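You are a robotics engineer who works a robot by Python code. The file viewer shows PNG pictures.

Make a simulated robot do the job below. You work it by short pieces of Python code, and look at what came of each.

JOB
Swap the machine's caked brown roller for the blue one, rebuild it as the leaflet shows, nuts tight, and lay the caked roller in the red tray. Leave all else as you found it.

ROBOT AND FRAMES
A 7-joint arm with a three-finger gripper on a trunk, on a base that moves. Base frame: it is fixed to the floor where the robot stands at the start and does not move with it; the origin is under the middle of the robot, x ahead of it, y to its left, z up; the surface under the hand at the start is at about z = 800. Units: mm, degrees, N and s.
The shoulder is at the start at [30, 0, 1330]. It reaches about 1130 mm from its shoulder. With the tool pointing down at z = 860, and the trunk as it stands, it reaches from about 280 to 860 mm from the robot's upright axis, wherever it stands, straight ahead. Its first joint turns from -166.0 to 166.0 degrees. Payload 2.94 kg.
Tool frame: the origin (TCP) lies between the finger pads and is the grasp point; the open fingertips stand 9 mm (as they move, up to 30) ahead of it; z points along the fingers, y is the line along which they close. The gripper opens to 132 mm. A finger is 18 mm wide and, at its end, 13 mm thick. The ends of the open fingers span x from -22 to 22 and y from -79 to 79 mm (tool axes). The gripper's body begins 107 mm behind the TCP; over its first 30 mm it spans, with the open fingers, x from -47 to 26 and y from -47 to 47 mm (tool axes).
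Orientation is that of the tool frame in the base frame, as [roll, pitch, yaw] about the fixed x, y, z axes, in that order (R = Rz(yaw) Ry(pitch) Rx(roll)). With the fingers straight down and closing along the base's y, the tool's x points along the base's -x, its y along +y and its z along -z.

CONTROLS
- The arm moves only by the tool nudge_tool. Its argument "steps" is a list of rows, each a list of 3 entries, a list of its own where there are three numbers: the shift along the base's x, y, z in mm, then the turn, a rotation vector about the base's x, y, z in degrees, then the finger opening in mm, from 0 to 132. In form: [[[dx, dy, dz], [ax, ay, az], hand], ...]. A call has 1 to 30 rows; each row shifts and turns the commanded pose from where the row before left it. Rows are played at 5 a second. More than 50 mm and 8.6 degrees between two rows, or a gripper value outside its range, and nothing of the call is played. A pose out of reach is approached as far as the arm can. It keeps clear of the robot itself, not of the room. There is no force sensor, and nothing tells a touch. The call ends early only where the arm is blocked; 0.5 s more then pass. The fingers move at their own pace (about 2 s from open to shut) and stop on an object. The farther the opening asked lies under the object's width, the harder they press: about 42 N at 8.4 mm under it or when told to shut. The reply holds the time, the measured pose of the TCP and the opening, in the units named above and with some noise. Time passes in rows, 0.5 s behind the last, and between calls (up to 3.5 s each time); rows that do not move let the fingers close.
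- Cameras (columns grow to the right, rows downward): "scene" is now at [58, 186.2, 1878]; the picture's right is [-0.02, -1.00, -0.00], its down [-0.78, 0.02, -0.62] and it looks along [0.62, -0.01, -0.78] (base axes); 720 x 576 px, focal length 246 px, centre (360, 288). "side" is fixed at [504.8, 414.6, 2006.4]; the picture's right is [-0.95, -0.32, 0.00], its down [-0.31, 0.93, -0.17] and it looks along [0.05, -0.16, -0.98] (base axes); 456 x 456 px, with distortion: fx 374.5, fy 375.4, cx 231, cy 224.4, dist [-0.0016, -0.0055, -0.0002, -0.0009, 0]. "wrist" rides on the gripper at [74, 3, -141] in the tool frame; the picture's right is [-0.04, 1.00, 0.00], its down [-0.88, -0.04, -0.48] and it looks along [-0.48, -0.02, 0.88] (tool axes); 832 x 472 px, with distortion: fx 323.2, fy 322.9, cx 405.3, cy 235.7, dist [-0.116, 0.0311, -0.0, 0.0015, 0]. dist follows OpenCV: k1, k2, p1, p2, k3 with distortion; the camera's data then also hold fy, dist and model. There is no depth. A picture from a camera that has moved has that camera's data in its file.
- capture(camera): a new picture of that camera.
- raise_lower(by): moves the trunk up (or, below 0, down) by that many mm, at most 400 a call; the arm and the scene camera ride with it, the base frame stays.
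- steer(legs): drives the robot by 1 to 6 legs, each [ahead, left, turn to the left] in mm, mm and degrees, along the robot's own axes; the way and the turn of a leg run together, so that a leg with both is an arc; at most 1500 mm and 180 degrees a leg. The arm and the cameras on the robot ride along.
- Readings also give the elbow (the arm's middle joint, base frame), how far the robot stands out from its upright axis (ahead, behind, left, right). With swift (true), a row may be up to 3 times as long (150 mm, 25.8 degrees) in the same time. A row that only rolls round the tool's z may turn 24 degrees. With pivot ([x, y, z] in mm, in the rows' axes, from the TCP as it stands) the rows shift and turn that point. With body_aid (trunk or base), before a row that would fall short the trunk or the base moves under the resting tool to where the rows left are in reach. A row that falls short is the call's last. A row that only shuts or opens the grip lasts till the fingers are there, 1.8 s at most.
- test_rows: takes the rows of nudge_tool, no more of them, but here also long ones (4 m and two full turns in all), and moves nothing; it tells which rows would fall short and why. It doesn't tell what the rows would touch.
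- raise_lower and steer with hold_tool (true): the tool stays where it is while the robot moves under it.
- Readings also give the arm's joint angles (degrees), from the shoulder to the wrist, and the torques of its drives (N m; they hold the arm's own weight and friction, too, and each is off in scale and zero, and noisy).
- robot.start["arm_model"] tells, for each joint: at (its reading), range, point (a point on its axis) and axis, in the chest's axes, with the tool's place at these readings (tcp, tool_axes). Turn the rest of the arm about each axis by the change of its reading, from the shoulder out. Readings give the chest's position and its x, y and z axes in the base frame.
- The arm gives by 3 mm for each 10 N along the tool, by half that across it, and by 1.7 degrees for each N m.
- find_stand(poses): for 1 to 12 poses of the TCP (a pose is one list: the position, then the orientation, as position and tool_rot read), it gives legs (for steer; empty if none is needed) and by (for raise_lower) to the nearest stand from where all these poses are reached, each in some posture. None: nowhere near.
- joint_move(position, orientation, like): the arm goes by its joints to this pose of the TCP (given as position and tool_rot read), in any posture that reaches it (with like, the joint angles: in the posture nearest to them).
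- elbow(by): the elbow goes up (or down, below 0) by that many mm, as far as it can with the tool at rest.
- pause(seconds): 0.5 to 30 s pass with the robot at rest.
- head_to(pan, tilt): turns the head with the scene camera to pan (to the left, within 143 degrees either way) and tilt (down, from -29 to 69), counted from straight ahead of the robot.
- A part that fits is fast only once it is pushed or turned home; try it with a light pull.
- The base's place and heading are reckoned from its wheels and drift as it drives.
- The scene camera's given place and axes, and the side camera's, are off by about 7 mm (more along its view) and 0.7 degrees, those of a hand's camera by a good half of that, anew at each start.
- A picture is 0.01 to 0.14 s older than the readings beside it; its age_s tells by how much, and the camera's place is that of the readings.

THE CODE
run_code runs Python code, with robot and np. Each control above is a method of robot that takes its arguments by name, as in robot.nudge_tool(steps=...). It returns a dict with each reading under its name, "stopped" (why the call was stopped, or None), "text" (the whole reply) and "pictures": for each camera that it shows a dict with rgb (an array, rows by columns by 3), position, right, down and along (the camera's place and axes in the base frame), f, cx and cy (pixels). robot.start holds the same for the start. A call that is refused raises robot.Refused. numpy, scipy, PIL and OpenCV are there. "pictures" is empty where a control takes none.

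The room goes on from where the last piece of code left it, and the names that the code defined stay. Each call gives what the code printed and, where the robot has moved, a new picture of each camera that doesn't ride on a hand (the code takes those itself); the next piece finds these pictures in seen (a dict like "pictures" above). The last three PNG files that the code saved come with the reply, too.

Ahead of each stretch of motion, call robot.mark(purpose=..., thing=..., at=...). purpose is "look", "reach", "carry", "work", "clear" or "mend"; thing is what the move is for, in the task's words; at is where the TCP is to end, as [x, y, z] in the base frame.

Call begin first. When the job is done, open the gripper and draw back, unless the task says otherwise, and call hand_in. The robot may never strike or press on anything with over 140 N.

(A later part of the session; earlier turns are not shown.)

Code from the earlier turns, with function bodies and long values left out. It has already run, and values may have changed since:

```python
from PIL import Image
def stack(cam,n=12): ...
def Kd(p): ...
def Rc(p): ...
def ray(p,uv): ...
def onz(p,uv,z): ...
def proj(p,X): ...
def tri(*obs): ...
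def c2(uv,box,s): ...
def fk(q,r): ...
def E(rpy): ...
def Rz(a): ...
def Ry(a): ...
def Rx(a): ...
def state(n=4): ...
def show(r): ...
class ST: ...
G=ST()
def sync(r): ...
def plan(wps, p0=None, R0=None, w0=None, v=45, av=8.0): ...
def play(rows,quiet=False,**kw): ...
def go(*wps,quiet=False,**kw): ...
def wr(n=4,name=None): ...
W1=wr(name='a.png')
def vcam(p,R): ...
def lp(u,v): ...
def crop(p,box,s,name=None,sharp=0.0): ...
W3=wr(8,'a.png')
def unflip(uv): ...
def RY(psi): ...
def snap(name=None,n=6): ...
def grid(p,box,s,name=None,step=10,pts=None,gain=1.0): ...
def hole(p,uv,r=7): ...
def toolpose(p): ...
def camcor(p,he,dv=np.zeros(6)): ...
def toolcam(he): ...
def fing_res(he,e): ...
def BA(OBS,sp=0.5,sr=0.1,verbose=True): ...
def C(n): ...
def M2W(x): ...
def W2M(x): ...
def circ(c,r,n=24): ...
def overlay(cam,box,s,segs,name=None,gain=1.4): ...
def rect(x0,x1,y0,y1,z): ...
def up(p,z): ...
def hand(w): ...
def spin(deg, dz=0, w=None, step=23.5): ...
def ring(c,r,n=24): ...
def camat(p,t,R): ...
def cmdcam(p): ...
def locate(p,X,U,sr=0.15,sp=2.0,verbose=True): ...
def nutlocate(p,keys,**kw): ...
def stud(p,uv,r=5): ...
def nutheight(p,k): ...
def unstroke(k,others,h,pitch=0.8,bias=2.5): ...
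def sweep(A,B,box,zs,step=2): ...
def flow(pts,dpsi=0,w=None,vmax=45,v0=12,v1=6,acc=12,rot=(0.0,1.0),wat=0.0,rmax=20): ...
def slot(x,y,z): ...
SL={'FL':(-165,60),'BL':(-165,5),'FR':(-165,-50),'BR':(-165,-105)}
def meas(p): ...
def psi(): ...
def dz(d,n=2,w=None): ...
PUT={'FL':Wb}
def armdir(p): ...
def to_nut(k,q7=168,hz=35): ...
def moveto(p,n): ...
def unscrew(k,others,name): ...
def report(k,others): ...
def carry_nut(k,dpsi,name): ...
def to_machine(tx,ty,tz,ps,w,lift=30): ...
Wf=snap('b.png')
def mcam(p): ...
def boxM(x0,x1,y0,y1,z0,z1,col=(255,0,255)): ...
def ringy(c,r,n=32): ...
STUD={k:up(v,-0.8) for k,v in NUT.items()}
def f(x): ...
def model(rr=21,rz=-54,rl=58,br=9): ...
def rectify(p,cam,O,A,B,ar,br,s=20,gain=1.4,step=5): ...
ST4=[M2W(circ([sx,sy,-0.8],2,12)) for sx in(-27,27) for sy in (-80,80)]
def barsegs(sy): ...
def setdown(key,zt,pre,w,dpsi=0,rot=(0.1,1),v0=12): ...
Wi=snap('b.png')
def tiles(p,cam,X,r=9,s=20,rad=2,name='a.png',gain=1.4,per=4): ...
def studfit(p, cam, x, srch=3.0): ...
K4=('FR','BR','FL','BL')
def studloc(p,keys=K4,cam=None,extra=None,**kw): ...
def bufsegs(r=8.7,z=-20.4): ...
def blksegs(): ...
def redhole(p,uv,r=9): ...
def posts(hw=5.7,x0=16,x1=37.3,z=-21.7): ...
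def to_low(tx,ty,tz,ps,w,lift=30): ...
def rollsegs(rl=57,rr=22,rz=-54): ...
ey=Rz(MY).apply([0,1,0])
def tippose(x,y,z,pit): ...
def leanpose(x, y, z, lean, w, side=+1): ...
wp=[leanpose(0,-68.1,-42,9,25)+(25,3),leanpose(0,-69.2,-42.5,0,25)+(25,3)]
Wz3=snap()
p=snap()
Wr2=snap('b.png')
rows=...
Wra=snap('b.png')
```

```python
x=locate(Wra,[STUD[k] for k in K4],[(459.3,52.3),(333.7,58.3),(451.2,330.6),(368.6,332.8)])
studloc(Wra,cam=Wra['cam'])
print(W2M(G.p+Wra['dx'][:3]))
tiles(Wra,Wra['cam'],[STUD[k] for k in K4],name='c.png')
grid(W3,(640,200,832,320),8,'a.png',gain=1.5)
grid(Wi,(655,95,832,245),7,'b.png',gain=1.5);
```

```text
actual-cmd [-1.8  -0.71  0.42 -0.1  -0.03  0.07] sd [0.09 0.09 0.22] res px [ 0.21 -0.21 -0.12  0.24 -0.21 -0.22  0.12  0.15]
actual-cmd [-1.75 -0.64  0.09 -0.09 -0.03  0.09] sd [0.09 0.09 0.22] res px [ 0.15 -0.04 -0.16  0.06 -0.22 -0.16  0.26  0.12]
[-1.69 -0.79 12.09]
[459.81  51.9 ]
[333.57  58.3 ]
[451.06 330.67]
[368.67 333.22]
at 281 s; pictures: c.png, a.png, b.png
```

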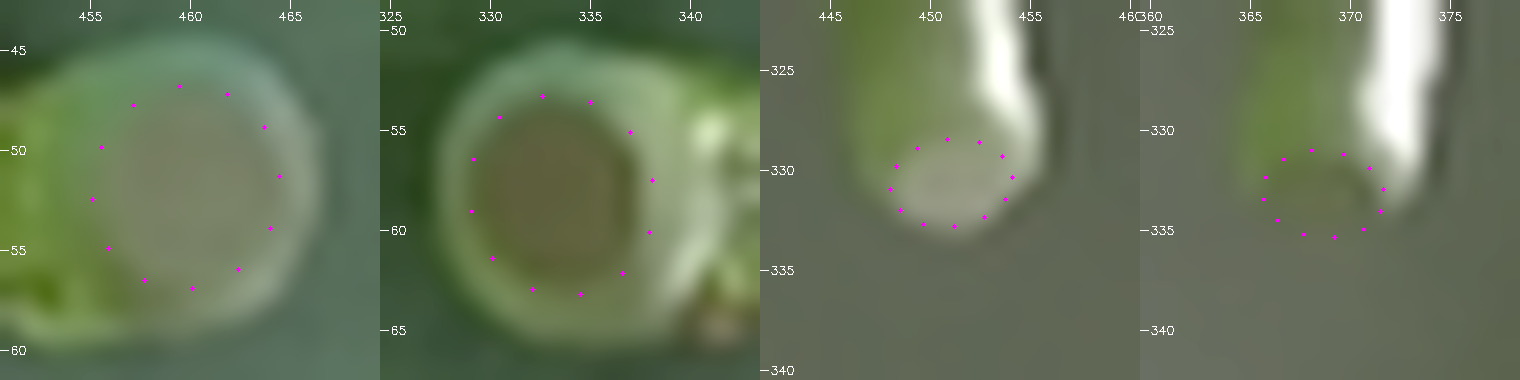

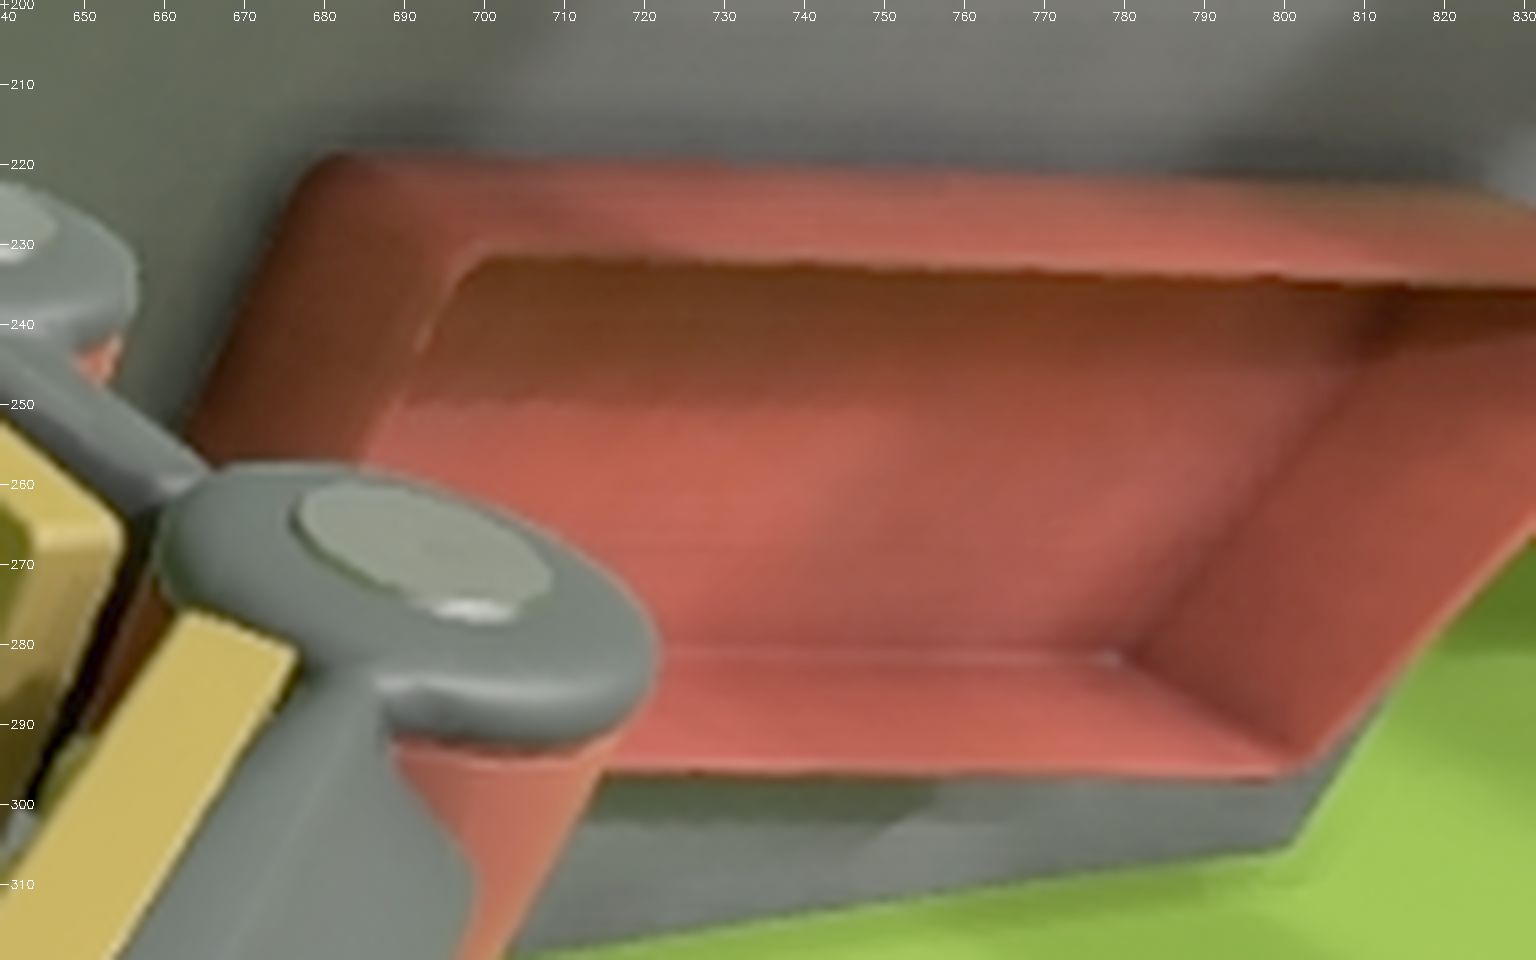

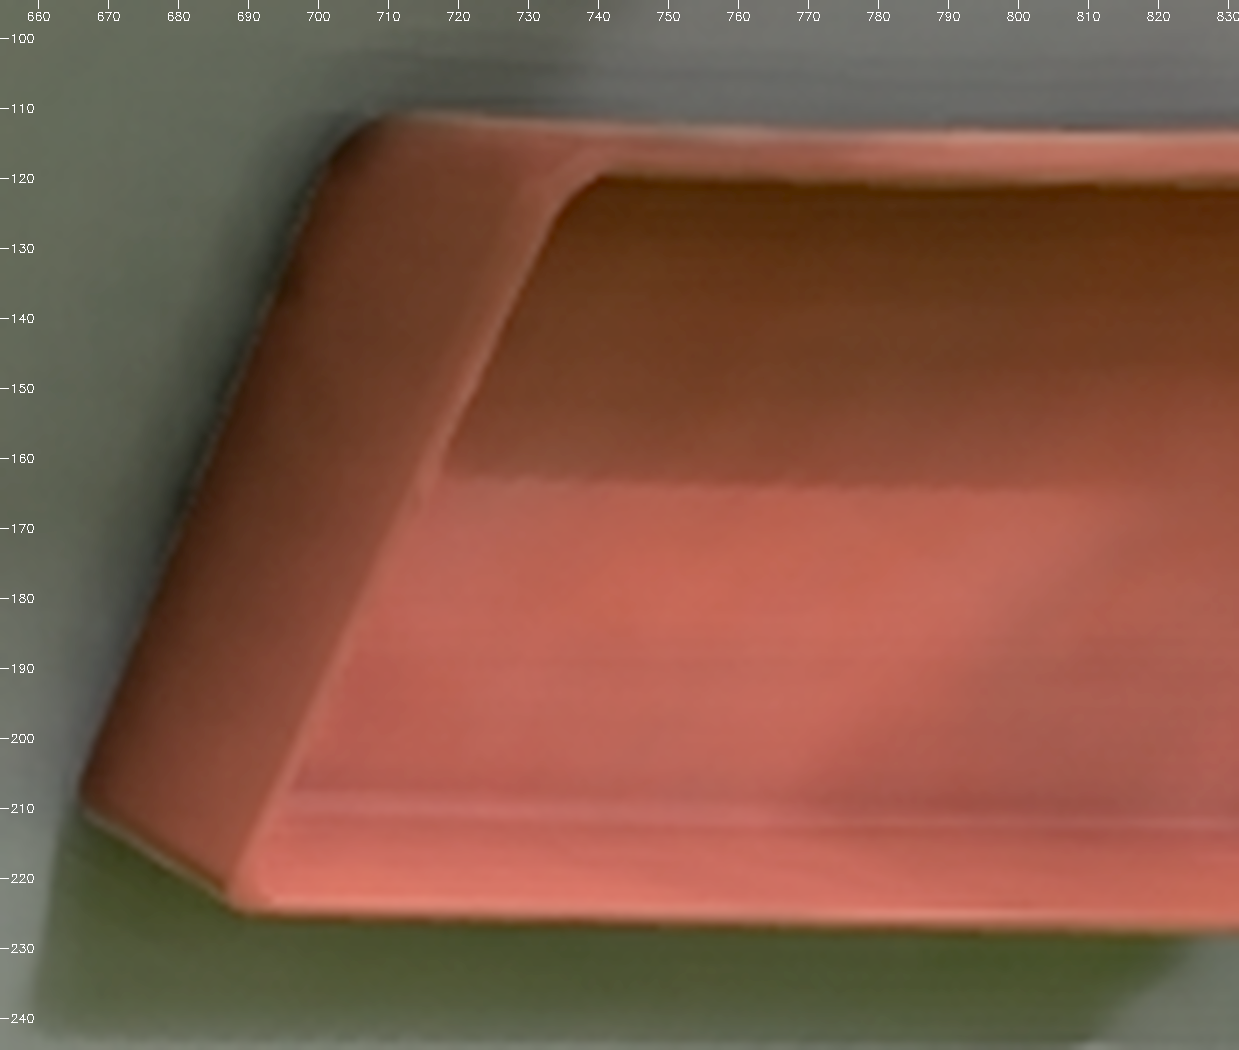

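```python
ci=Wi['cam']
bFR=onz(ci,(705,110.5),798); bBR=onz(ci,(665,209),798); print('bottom',bFR,bBR,onz(C('W3'),(679,218.3),798))
for zr in (835,840,845): print(zr,onz(ci,(735,117),zr),onz(ci,(686.5,224.5),zr),onz(C('W3'),(696,230),zr),onz(C('W3'),(802,296.5),zr))
print('floor BL',onz(C('W3'),(780,282),801))
G.p=G.p+Wra['dx'][:3]
play(flow([M2W([0,0.6,-10]),M2W([0,0.6,-37])],v0=8,v1=4)+hand(30))
Wrb=snap('b.png'); print(meas(Wrb))
```

```text
bottom [815.52 613.59 798.  ] [931.14 596.5  798.  ] [816.94 613.25 798.  ]
835 [816.81 612.64 835.  ] [934.02 596.76 835.  ] [817.21 610.61 835.  ] [970.09 844.04 835.  ]
840 [815.58 607.49 840.  ] [930.88 591.87 840.  ] [813.97 605.38 840.  ] [964.8  835.68 840.  ]
845 [814.36 602.35 845.  ] [927.74 586.99 845.  ] [810.73 600.16 845.  ] [959.5  827.32 845.  ]
floor BL [966.06 843.64 801.  ]
t 283.6 pos [810.6, 208.7, 929.9] rot [179.9, 0.0, -94.9] w 43.3 stop None
  q [1.1, 24.4, 23.2, 72.3, 0.2, 59.8, -86.3] tau [-0.01, -32.23, -21.43, -13.44, -0.07, -0.19, 0.11] elbow [426.3, 216.4, 1373.7] base [108.1, 220.3, -0.3] chest [116.0, 222.6, 1047.6]
  err [ 2.1  -0.62  0.49] [0.01 0.1  0.06]
[ 1.43 -0.18  0.38]
at 284 s; pictures: scene, side, b.png
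```

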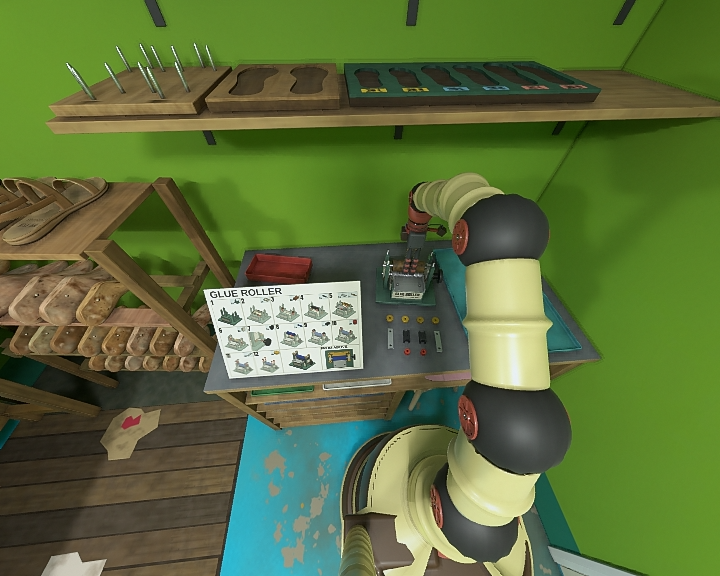

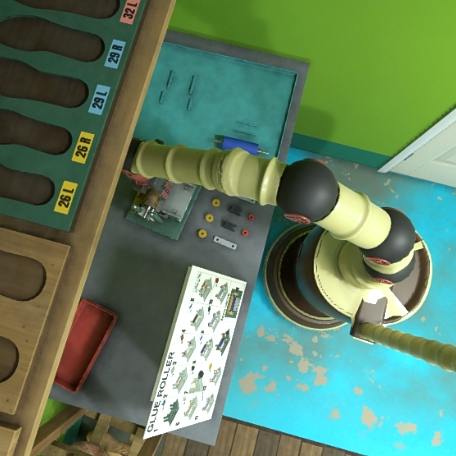

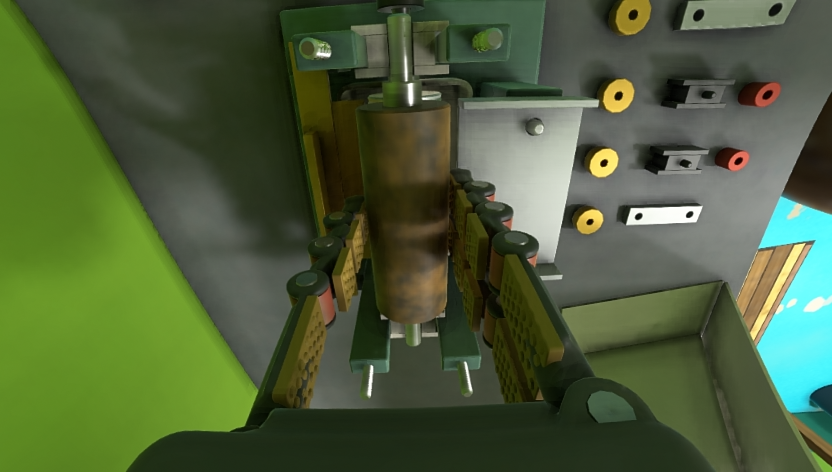

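```python
studloc(Wrb,keys=('FR','BR','FL','BL')); print(W2M(G.p+Wrb['dx'][:3]))
robot.mark(purpose='carry',thing='caked roller',at=[892,726,841])
play(flow([up(G.p,40),up(G.p,93)],v0=5,v1=10,vmax=30))
Wrc=snap('b.png'); print(meas(Wrc))
assert 41<G.r['gripper_width']<45
print(fk(G.r['joint angles'],G.r)[3:6])
```

```text
actual-cmd [ 0.97  0.61  0.06 -0.01 -0.    0.06] sd [0.09 0.06 0.12] res px [-0.06  0.21 -0.08 -0.26 -0.22  0.09  0.43 -0.  ]
[  0.91   1.29 -36.94]
t 285.2 pos [811.5, 208.5, 1021.7] rot [-180.0, 0.0, -94.9] w 43.3 stop None
  q [1.1, 22.1, 18.7, 69.5, 0.2, 69.4, -86.3] tau [0.5, -33.38, -22.8, -15.09, -0.06, 0.12, 0.03] elbow [402.8, 217.8, 1400.4] base [108.1, 220.3, -0.3] chest [116.5, 222.6, 1047.6]
  err [ 3.   -0.82 -0.71] [-0.   -0.    0.06]
[ 1.83 -0.61 -0.57]
[[ 403.86  219.13 1397.42]
 [ 542.13  216.29 1390.32]
 [ 805.15  210.7  1292.42]]
at 285 s; pictures: scene, side, b.png
```

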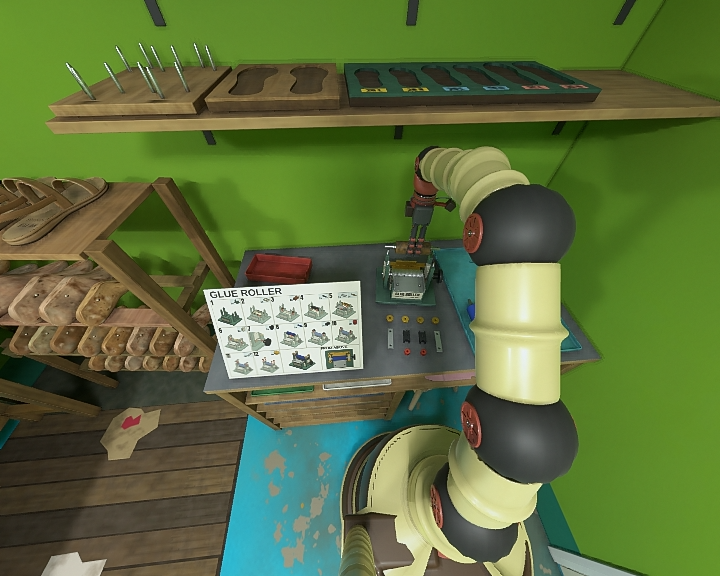

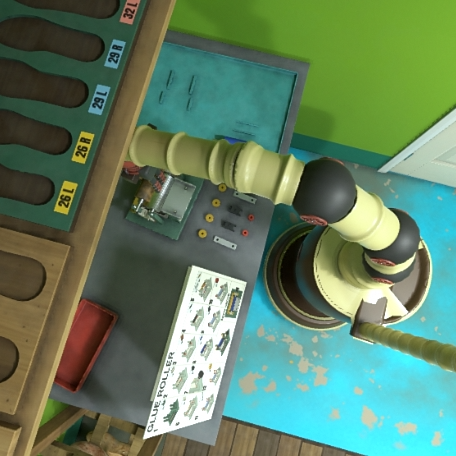

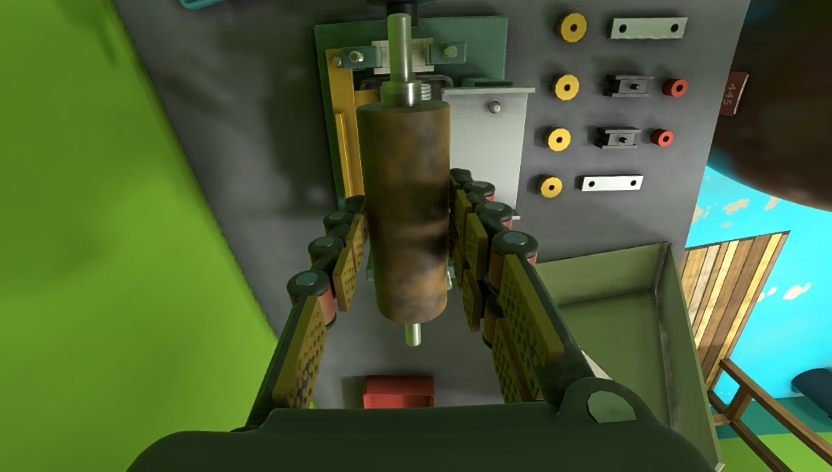

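```python
r0=G.r
r=robot.steer(legs=[[-25,400,0]]); show(r)
G.r=r; G.p=np.array(r['position'],float); 
dyaw=(E(r['tool_rot'])*G.R.inv()).as_rotvec(degrees=True); print(dyaw); G.R=Rz(dyaw[2])*G.R
Wrd=snap('b.png'); print(meas(Wrd)); G.p=G.p+meas(Wrd)
TR=np.array([[816,611,837],[933,595,837],[968,841,837],[851,857,837.]])
overlay(mcam(Wrd),(200,100,620,420),3,[TR],'a.png',gain=1.4);
```

```text
t 288.1 pos [786.1, 602.7, 1022.8] rot [-180.0, 0.0, -95.2] w 43.3 stop None
  q [1.1, 22.0, 18.7, 69.6, 0.2, 69.4, -86.2] tau [0.17, -33.34, -22.91, -15.61, 0.02, 0.14, 0.11] elbow [377.2, 610.8, 1401.8] base [85.6, 616.5, 0.1] chest [91.7, 619.4, 1048.7]
[-0.   -0.   -0.24]
[-0.56  0.28 -0.73]
at 288 s; pictures: scene, side, b.png, a.png
```

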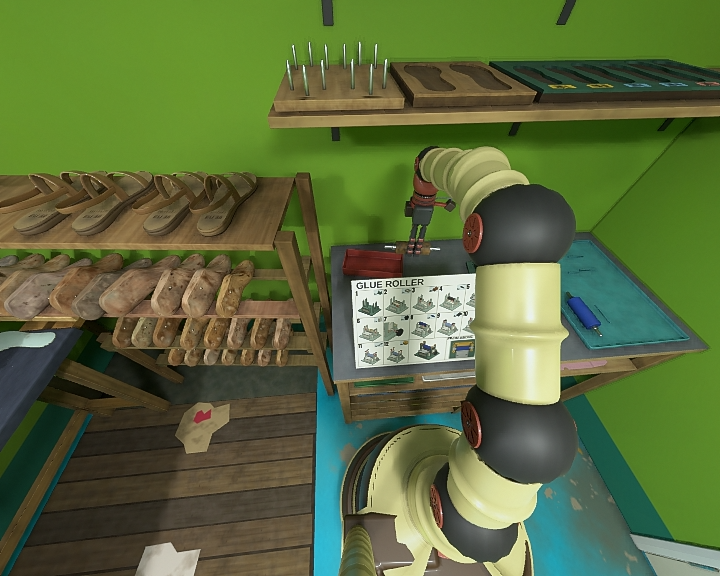

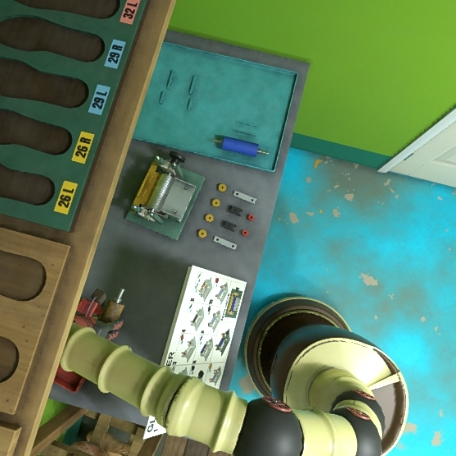

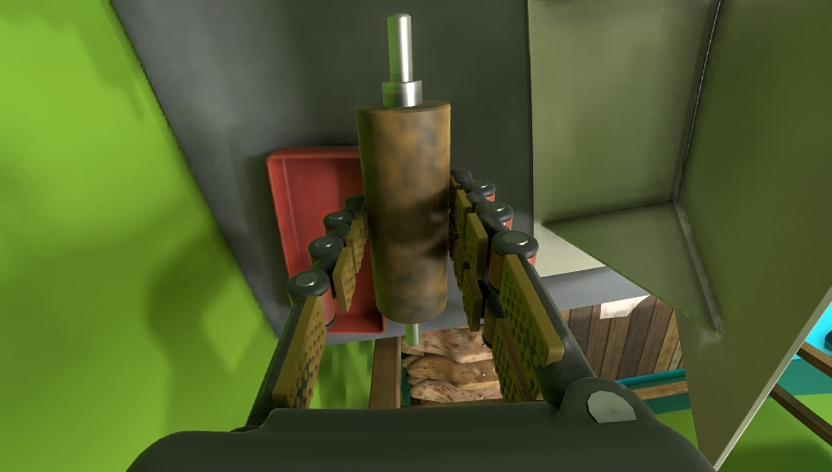

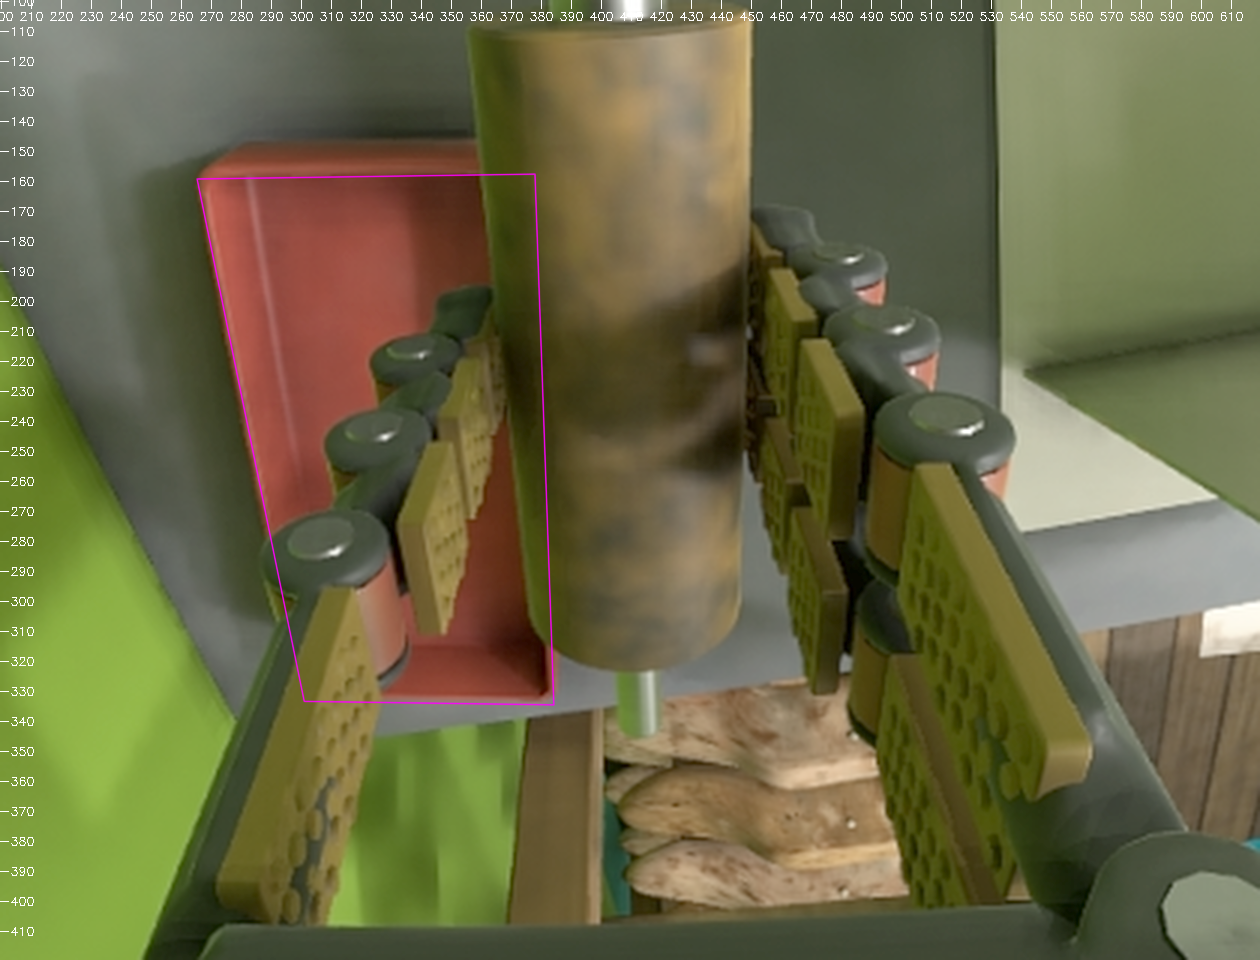

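```python
rows=flow([[835,660,1000],[880,714,935],[890,724,890],[890,724,866]],dpsi=81.9-psi(),v1=6)
print(robot.test_rows(steps=rows)['text'])
play(rows)
Wre=snap('b.png'); print(meas(Wre)); print(fk(G.r['joint angles'],G.r)[2:6])
overlay(mcam(Wre),(200,0,620,420),3,[TR],'a.png',gain=1.4);
```

```text
every row is in reach
t 290.6 pos [891.0, 722.3, 866.6] rot [-179.7, -0.1, -98.0] w 43.3 stop None
  q [-8.1, 46.0, 16.6, 51.5, -0.2, 65.4, -74.0] tau [1.17, -42.6, -25.37, -15.04, -0.04, -0.06, -0.04] elbow [490.6, 669.5, 1270.4] base [85.6, 616.3, 0.1] chest [93.8, 618.4, 1048.2]
  err [ 1.  -1.7  0.6] [-0.14 -0.28  0.1 ]
[-0.27 -1.57  0.67]
[[ 278.71  641.88 1203.94]
 [ 494.61  671.45 1269.11]
 [ 630.84  690.04 1252.61]
 [ 884.34  724.4  1137.02]]
at 291 s; pictures: scene, side, b.png, a.png
```

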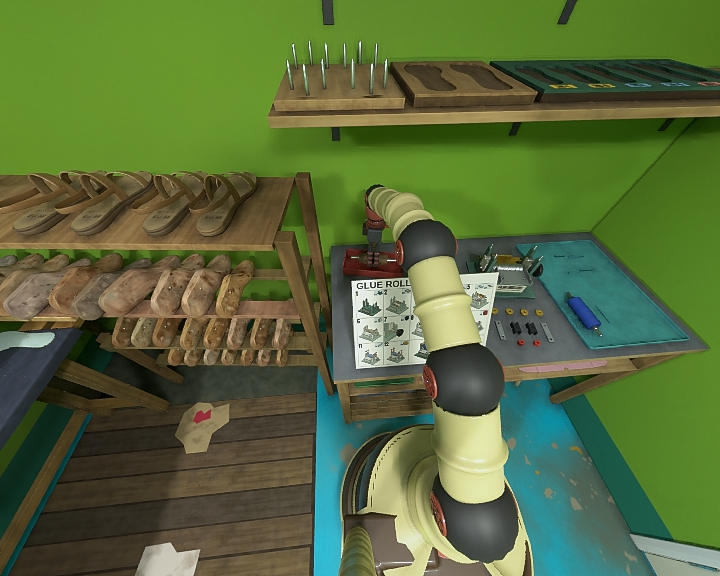

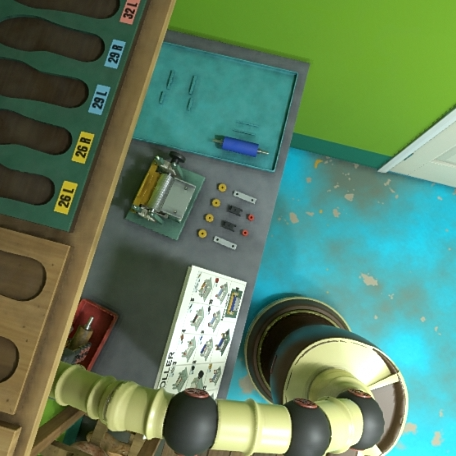

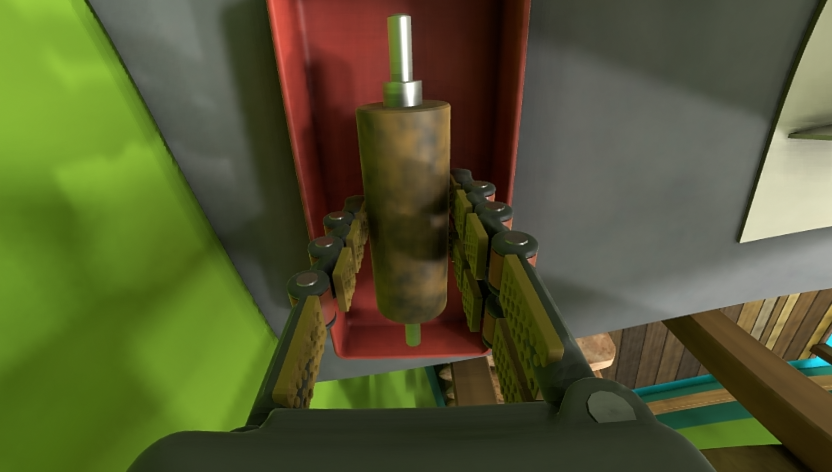

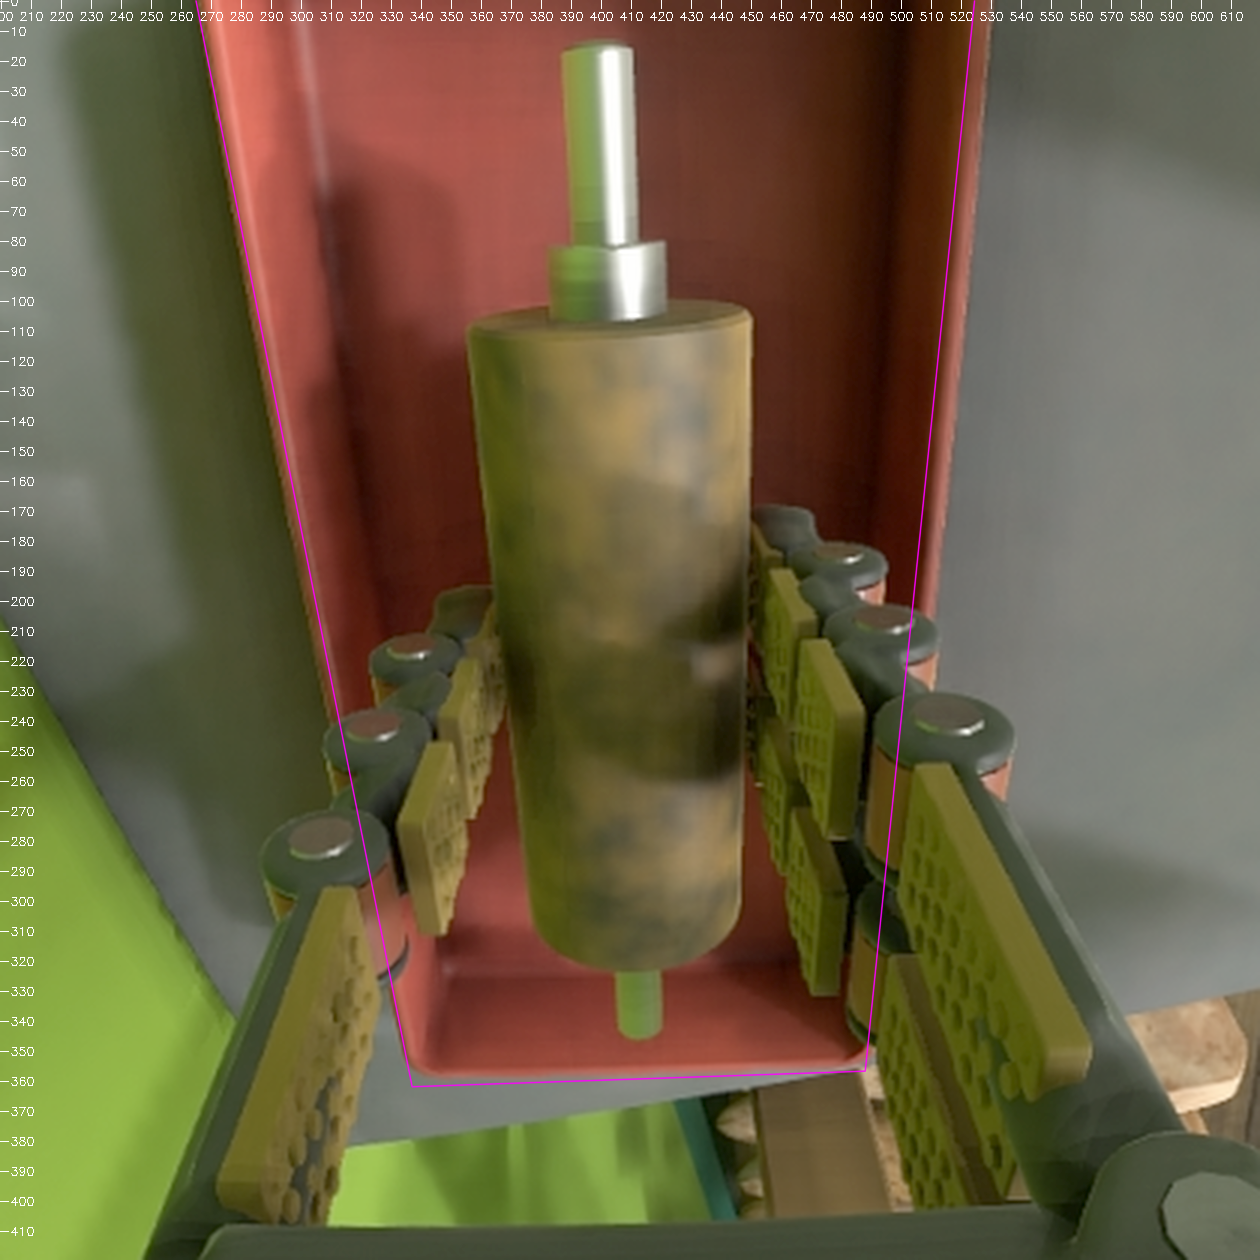

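```python
play([[[0,0,d],[0,0,0],30.0] for d in (-9,-8,-5,-3,-2,0)],quiet=True)
print(G.r['position'],G.r['joint torques'])
robot.mark(purpose='clear',thing='caked roller',at=[775,615,1008])
play(hand(54),quiet=True); print(G.r['position'],G.r['joint torques'],G.r['gripper_width'])
Wrf=snap('a.png')
play(flow([up(G.p,40),[875,712,925],[820,660,990],[775,615,1008]],dpsi=-40,rot=(0.35,1),v0=6,v1=12))
Wrg=snap('b.png')
```

```text
[890.7, 724.0, 841.8] [0.65, -37.96, -21.66, -12.81, -0.09, -0.55, -0.05]
[890.0, 723.1, 838.6] [-0.64, -39.08, -21.98, -13.48, -0.03, 0.04, 0.05] 54.3
t 295.3 pos [776.4, 614.0, 1006.9] rot [179.9, 0.2, -138.1] w 54.3 stop None
  q [0.2, 20.8, 20.1, 71.6, 0.2, 67.3, -42.6] tau [-0.06, -30.68, -20.44, -13.46, 0.01, 0.15, -0.01] elbow [371.3, 615.0, 1398.5] base [85.6, 616.3, 0.1] chest [91.5, 617.2, 1048.4]
  err [ 1.4 -1.  -1.1] [ 0.21 -0.08  0.  ]
at 295 s; pictures: scene, side, a.png, b.png
```

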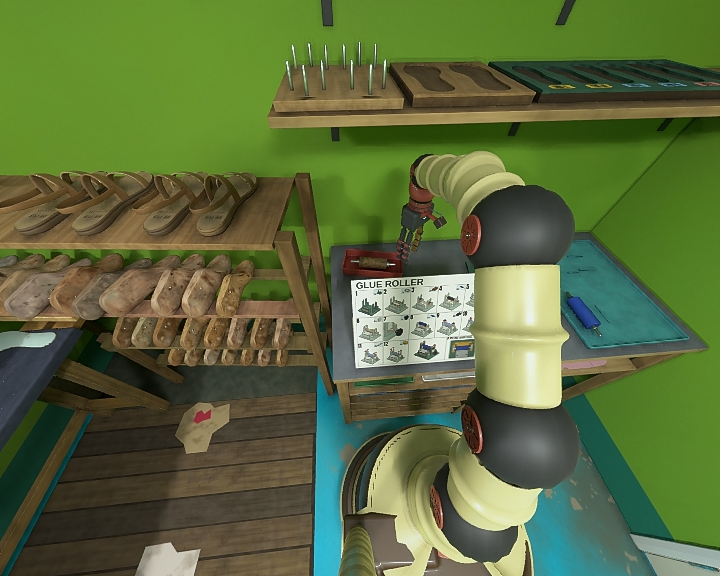

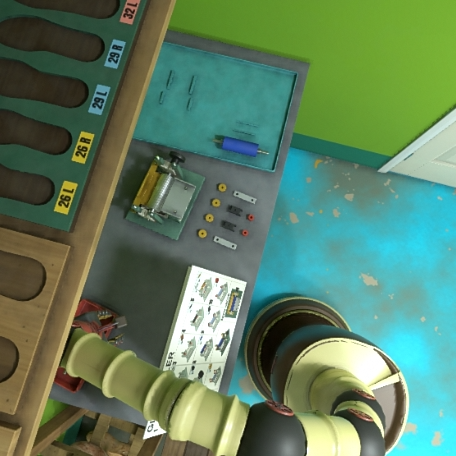

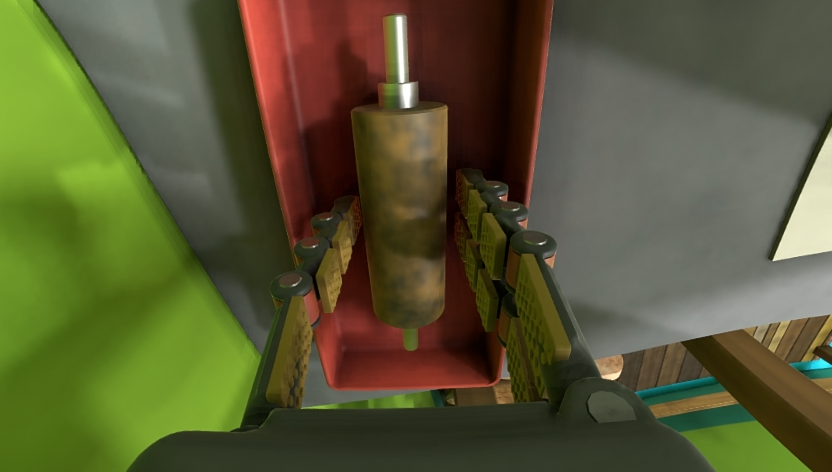

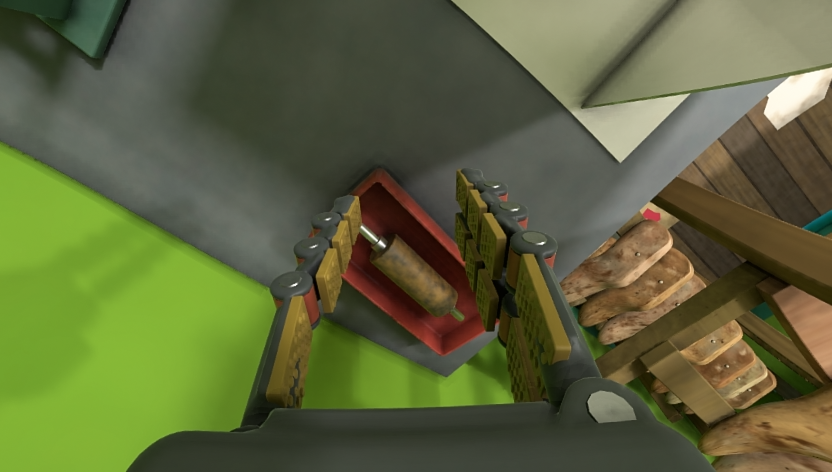

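```python
robot.mark(purpose='reach',thing='blue roller',at=[618,-28,840])
r=robot.steer(legs=[[25,-396,0]]); show(r)
G.r=r; G.p=np.array(r['position'],float)
dyaw=(E(r['tool_rot'])*G.R.inv()).as_rotvec(degrees=True); print(dyaw); G.R=Rz(dyaw[2])*G.R
Wrh=snap('b.png'); print(meas(Wrh)); G.p=G.p+meas(Wrh); Wrh['cmd']=(G.p.copy(),G.R,G.w)
overlay(mcam(Wrh),(250,0,620,330),4,ST4+posts(),'a.png',gain=1.4);
print(proj(mcam(Wrh),[STUD[k] for k in K4]))
```

```text
t 297.8 pos [801.8, 227.2, 1007.7] rot [179.9, 0.0, -137.7] w 54.3 stop None
  q [0.1, 20.7, 20.1, 71.8, 0.2, 67.2, -42.6] tau [1.3, -30.02, -20.68, -13.25, -0.1, 0.09, 0.12] elbow [397.9, 224.5, 1400.8] base [112.7, 226.8, 0.1] chest [117.1, 228.6, 1048.6]
[0.07 0.07 0.4 ]
[-0.73  0.83  0.7 ]
[[295.58  51.76]
 [239.43 129.13]
 [492.39 242.48]
 [432.44 289.1 ]]
at 298 s; pictures: scene, side, b.png, a.png
```

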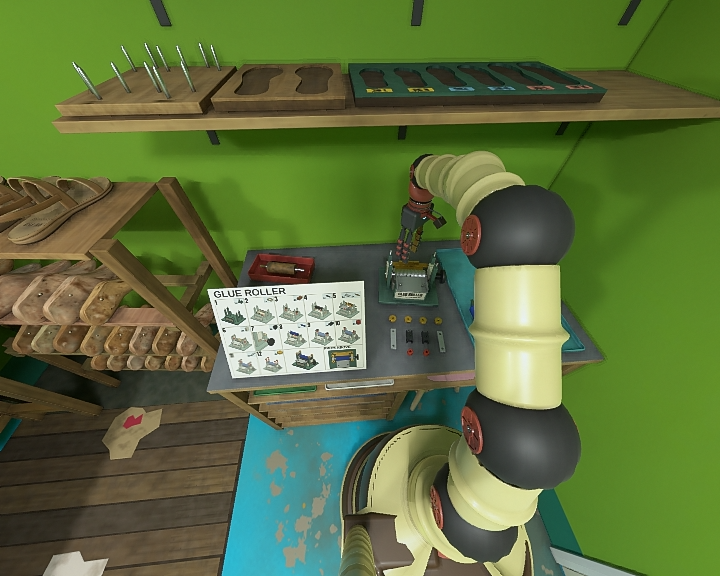

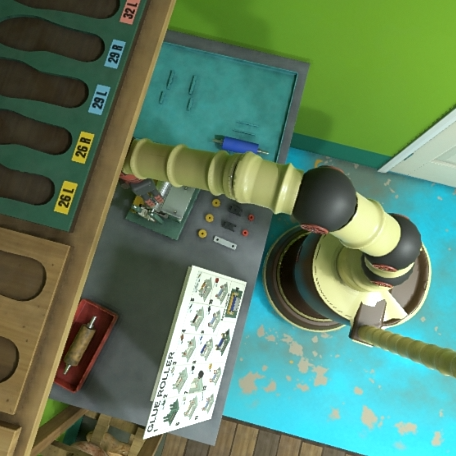

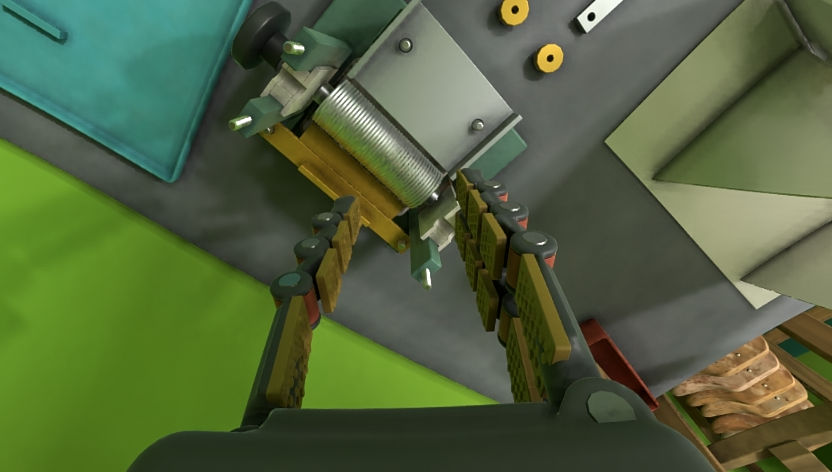

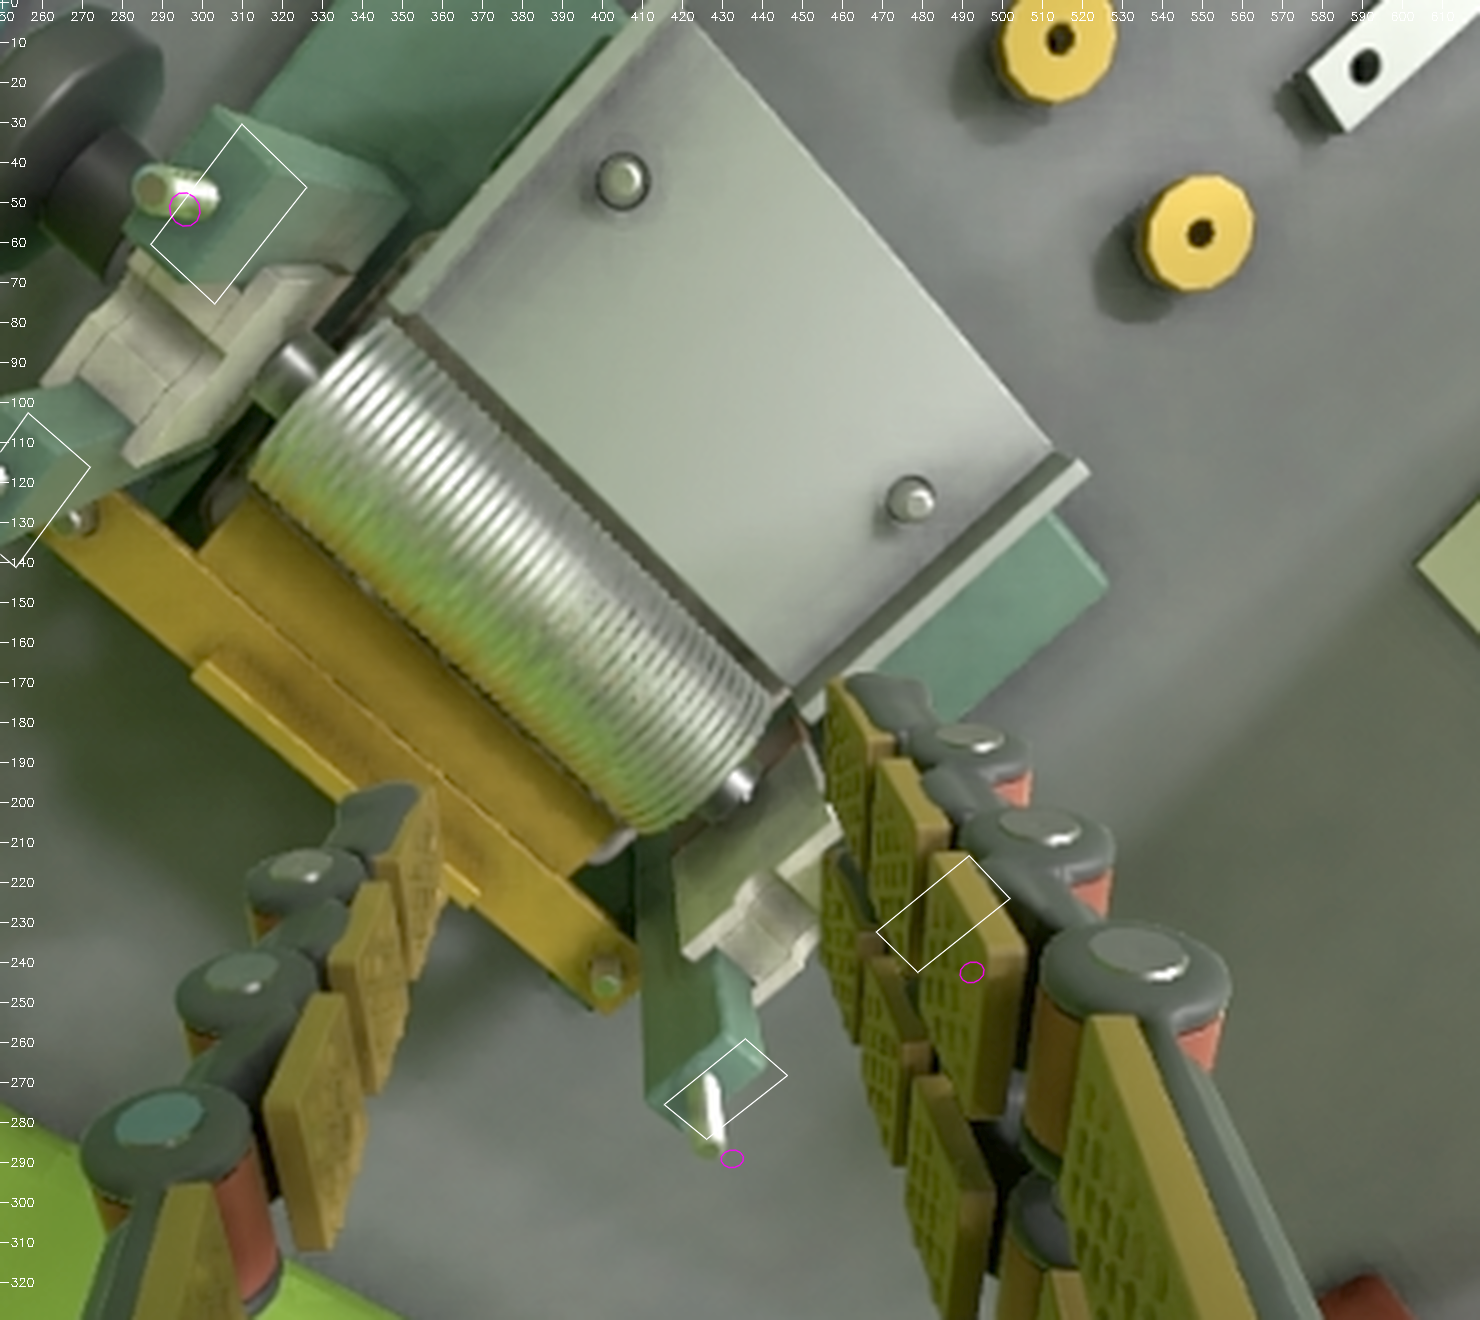

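```python
x=locate(Wrh,[STUD['FR'],STUD['BL']],[(287.3,46.7),(426.5,286.7)],sp=5,sr=.2)
x=studloc(Wrh,keys=('FR','BR','BL'),cam=Wrh['cam'],sp=5,sr=.2)
tiles(Wrh,Wrh['cam'],[STUD[k] for k in ('FR','BR','BL')],name='c.png')
grid(W1,(385,78,450,232),7,'a.png',gain=1.3)
Image.fromarray(np.hstack([grid(W3,(150,40,260,220),6,gain=1.3),grid(Wf,(165,0,275,180),6,gain=1.3)])).save('b.png')
```

```text
actual-cmd [-0.81  4.75 -0.19 -0.02  0.01  0.11] sd [0.22 0.27 0.34] res px [-0.04  0.03  0.06 -0.03]
actual-cmd [-1.06  4.78 -0.56 -0.14 -0.01  0.09] sd [0.22 0.25 0.31] res px [ 0.13 -0.24 -0.07  0.36 -0.08 -0.12]
[286.94  47.24]
[231.36 125.33]
[426.48 287.3 ]
at 298 s; pictures: c.png, a.png, b.png
```

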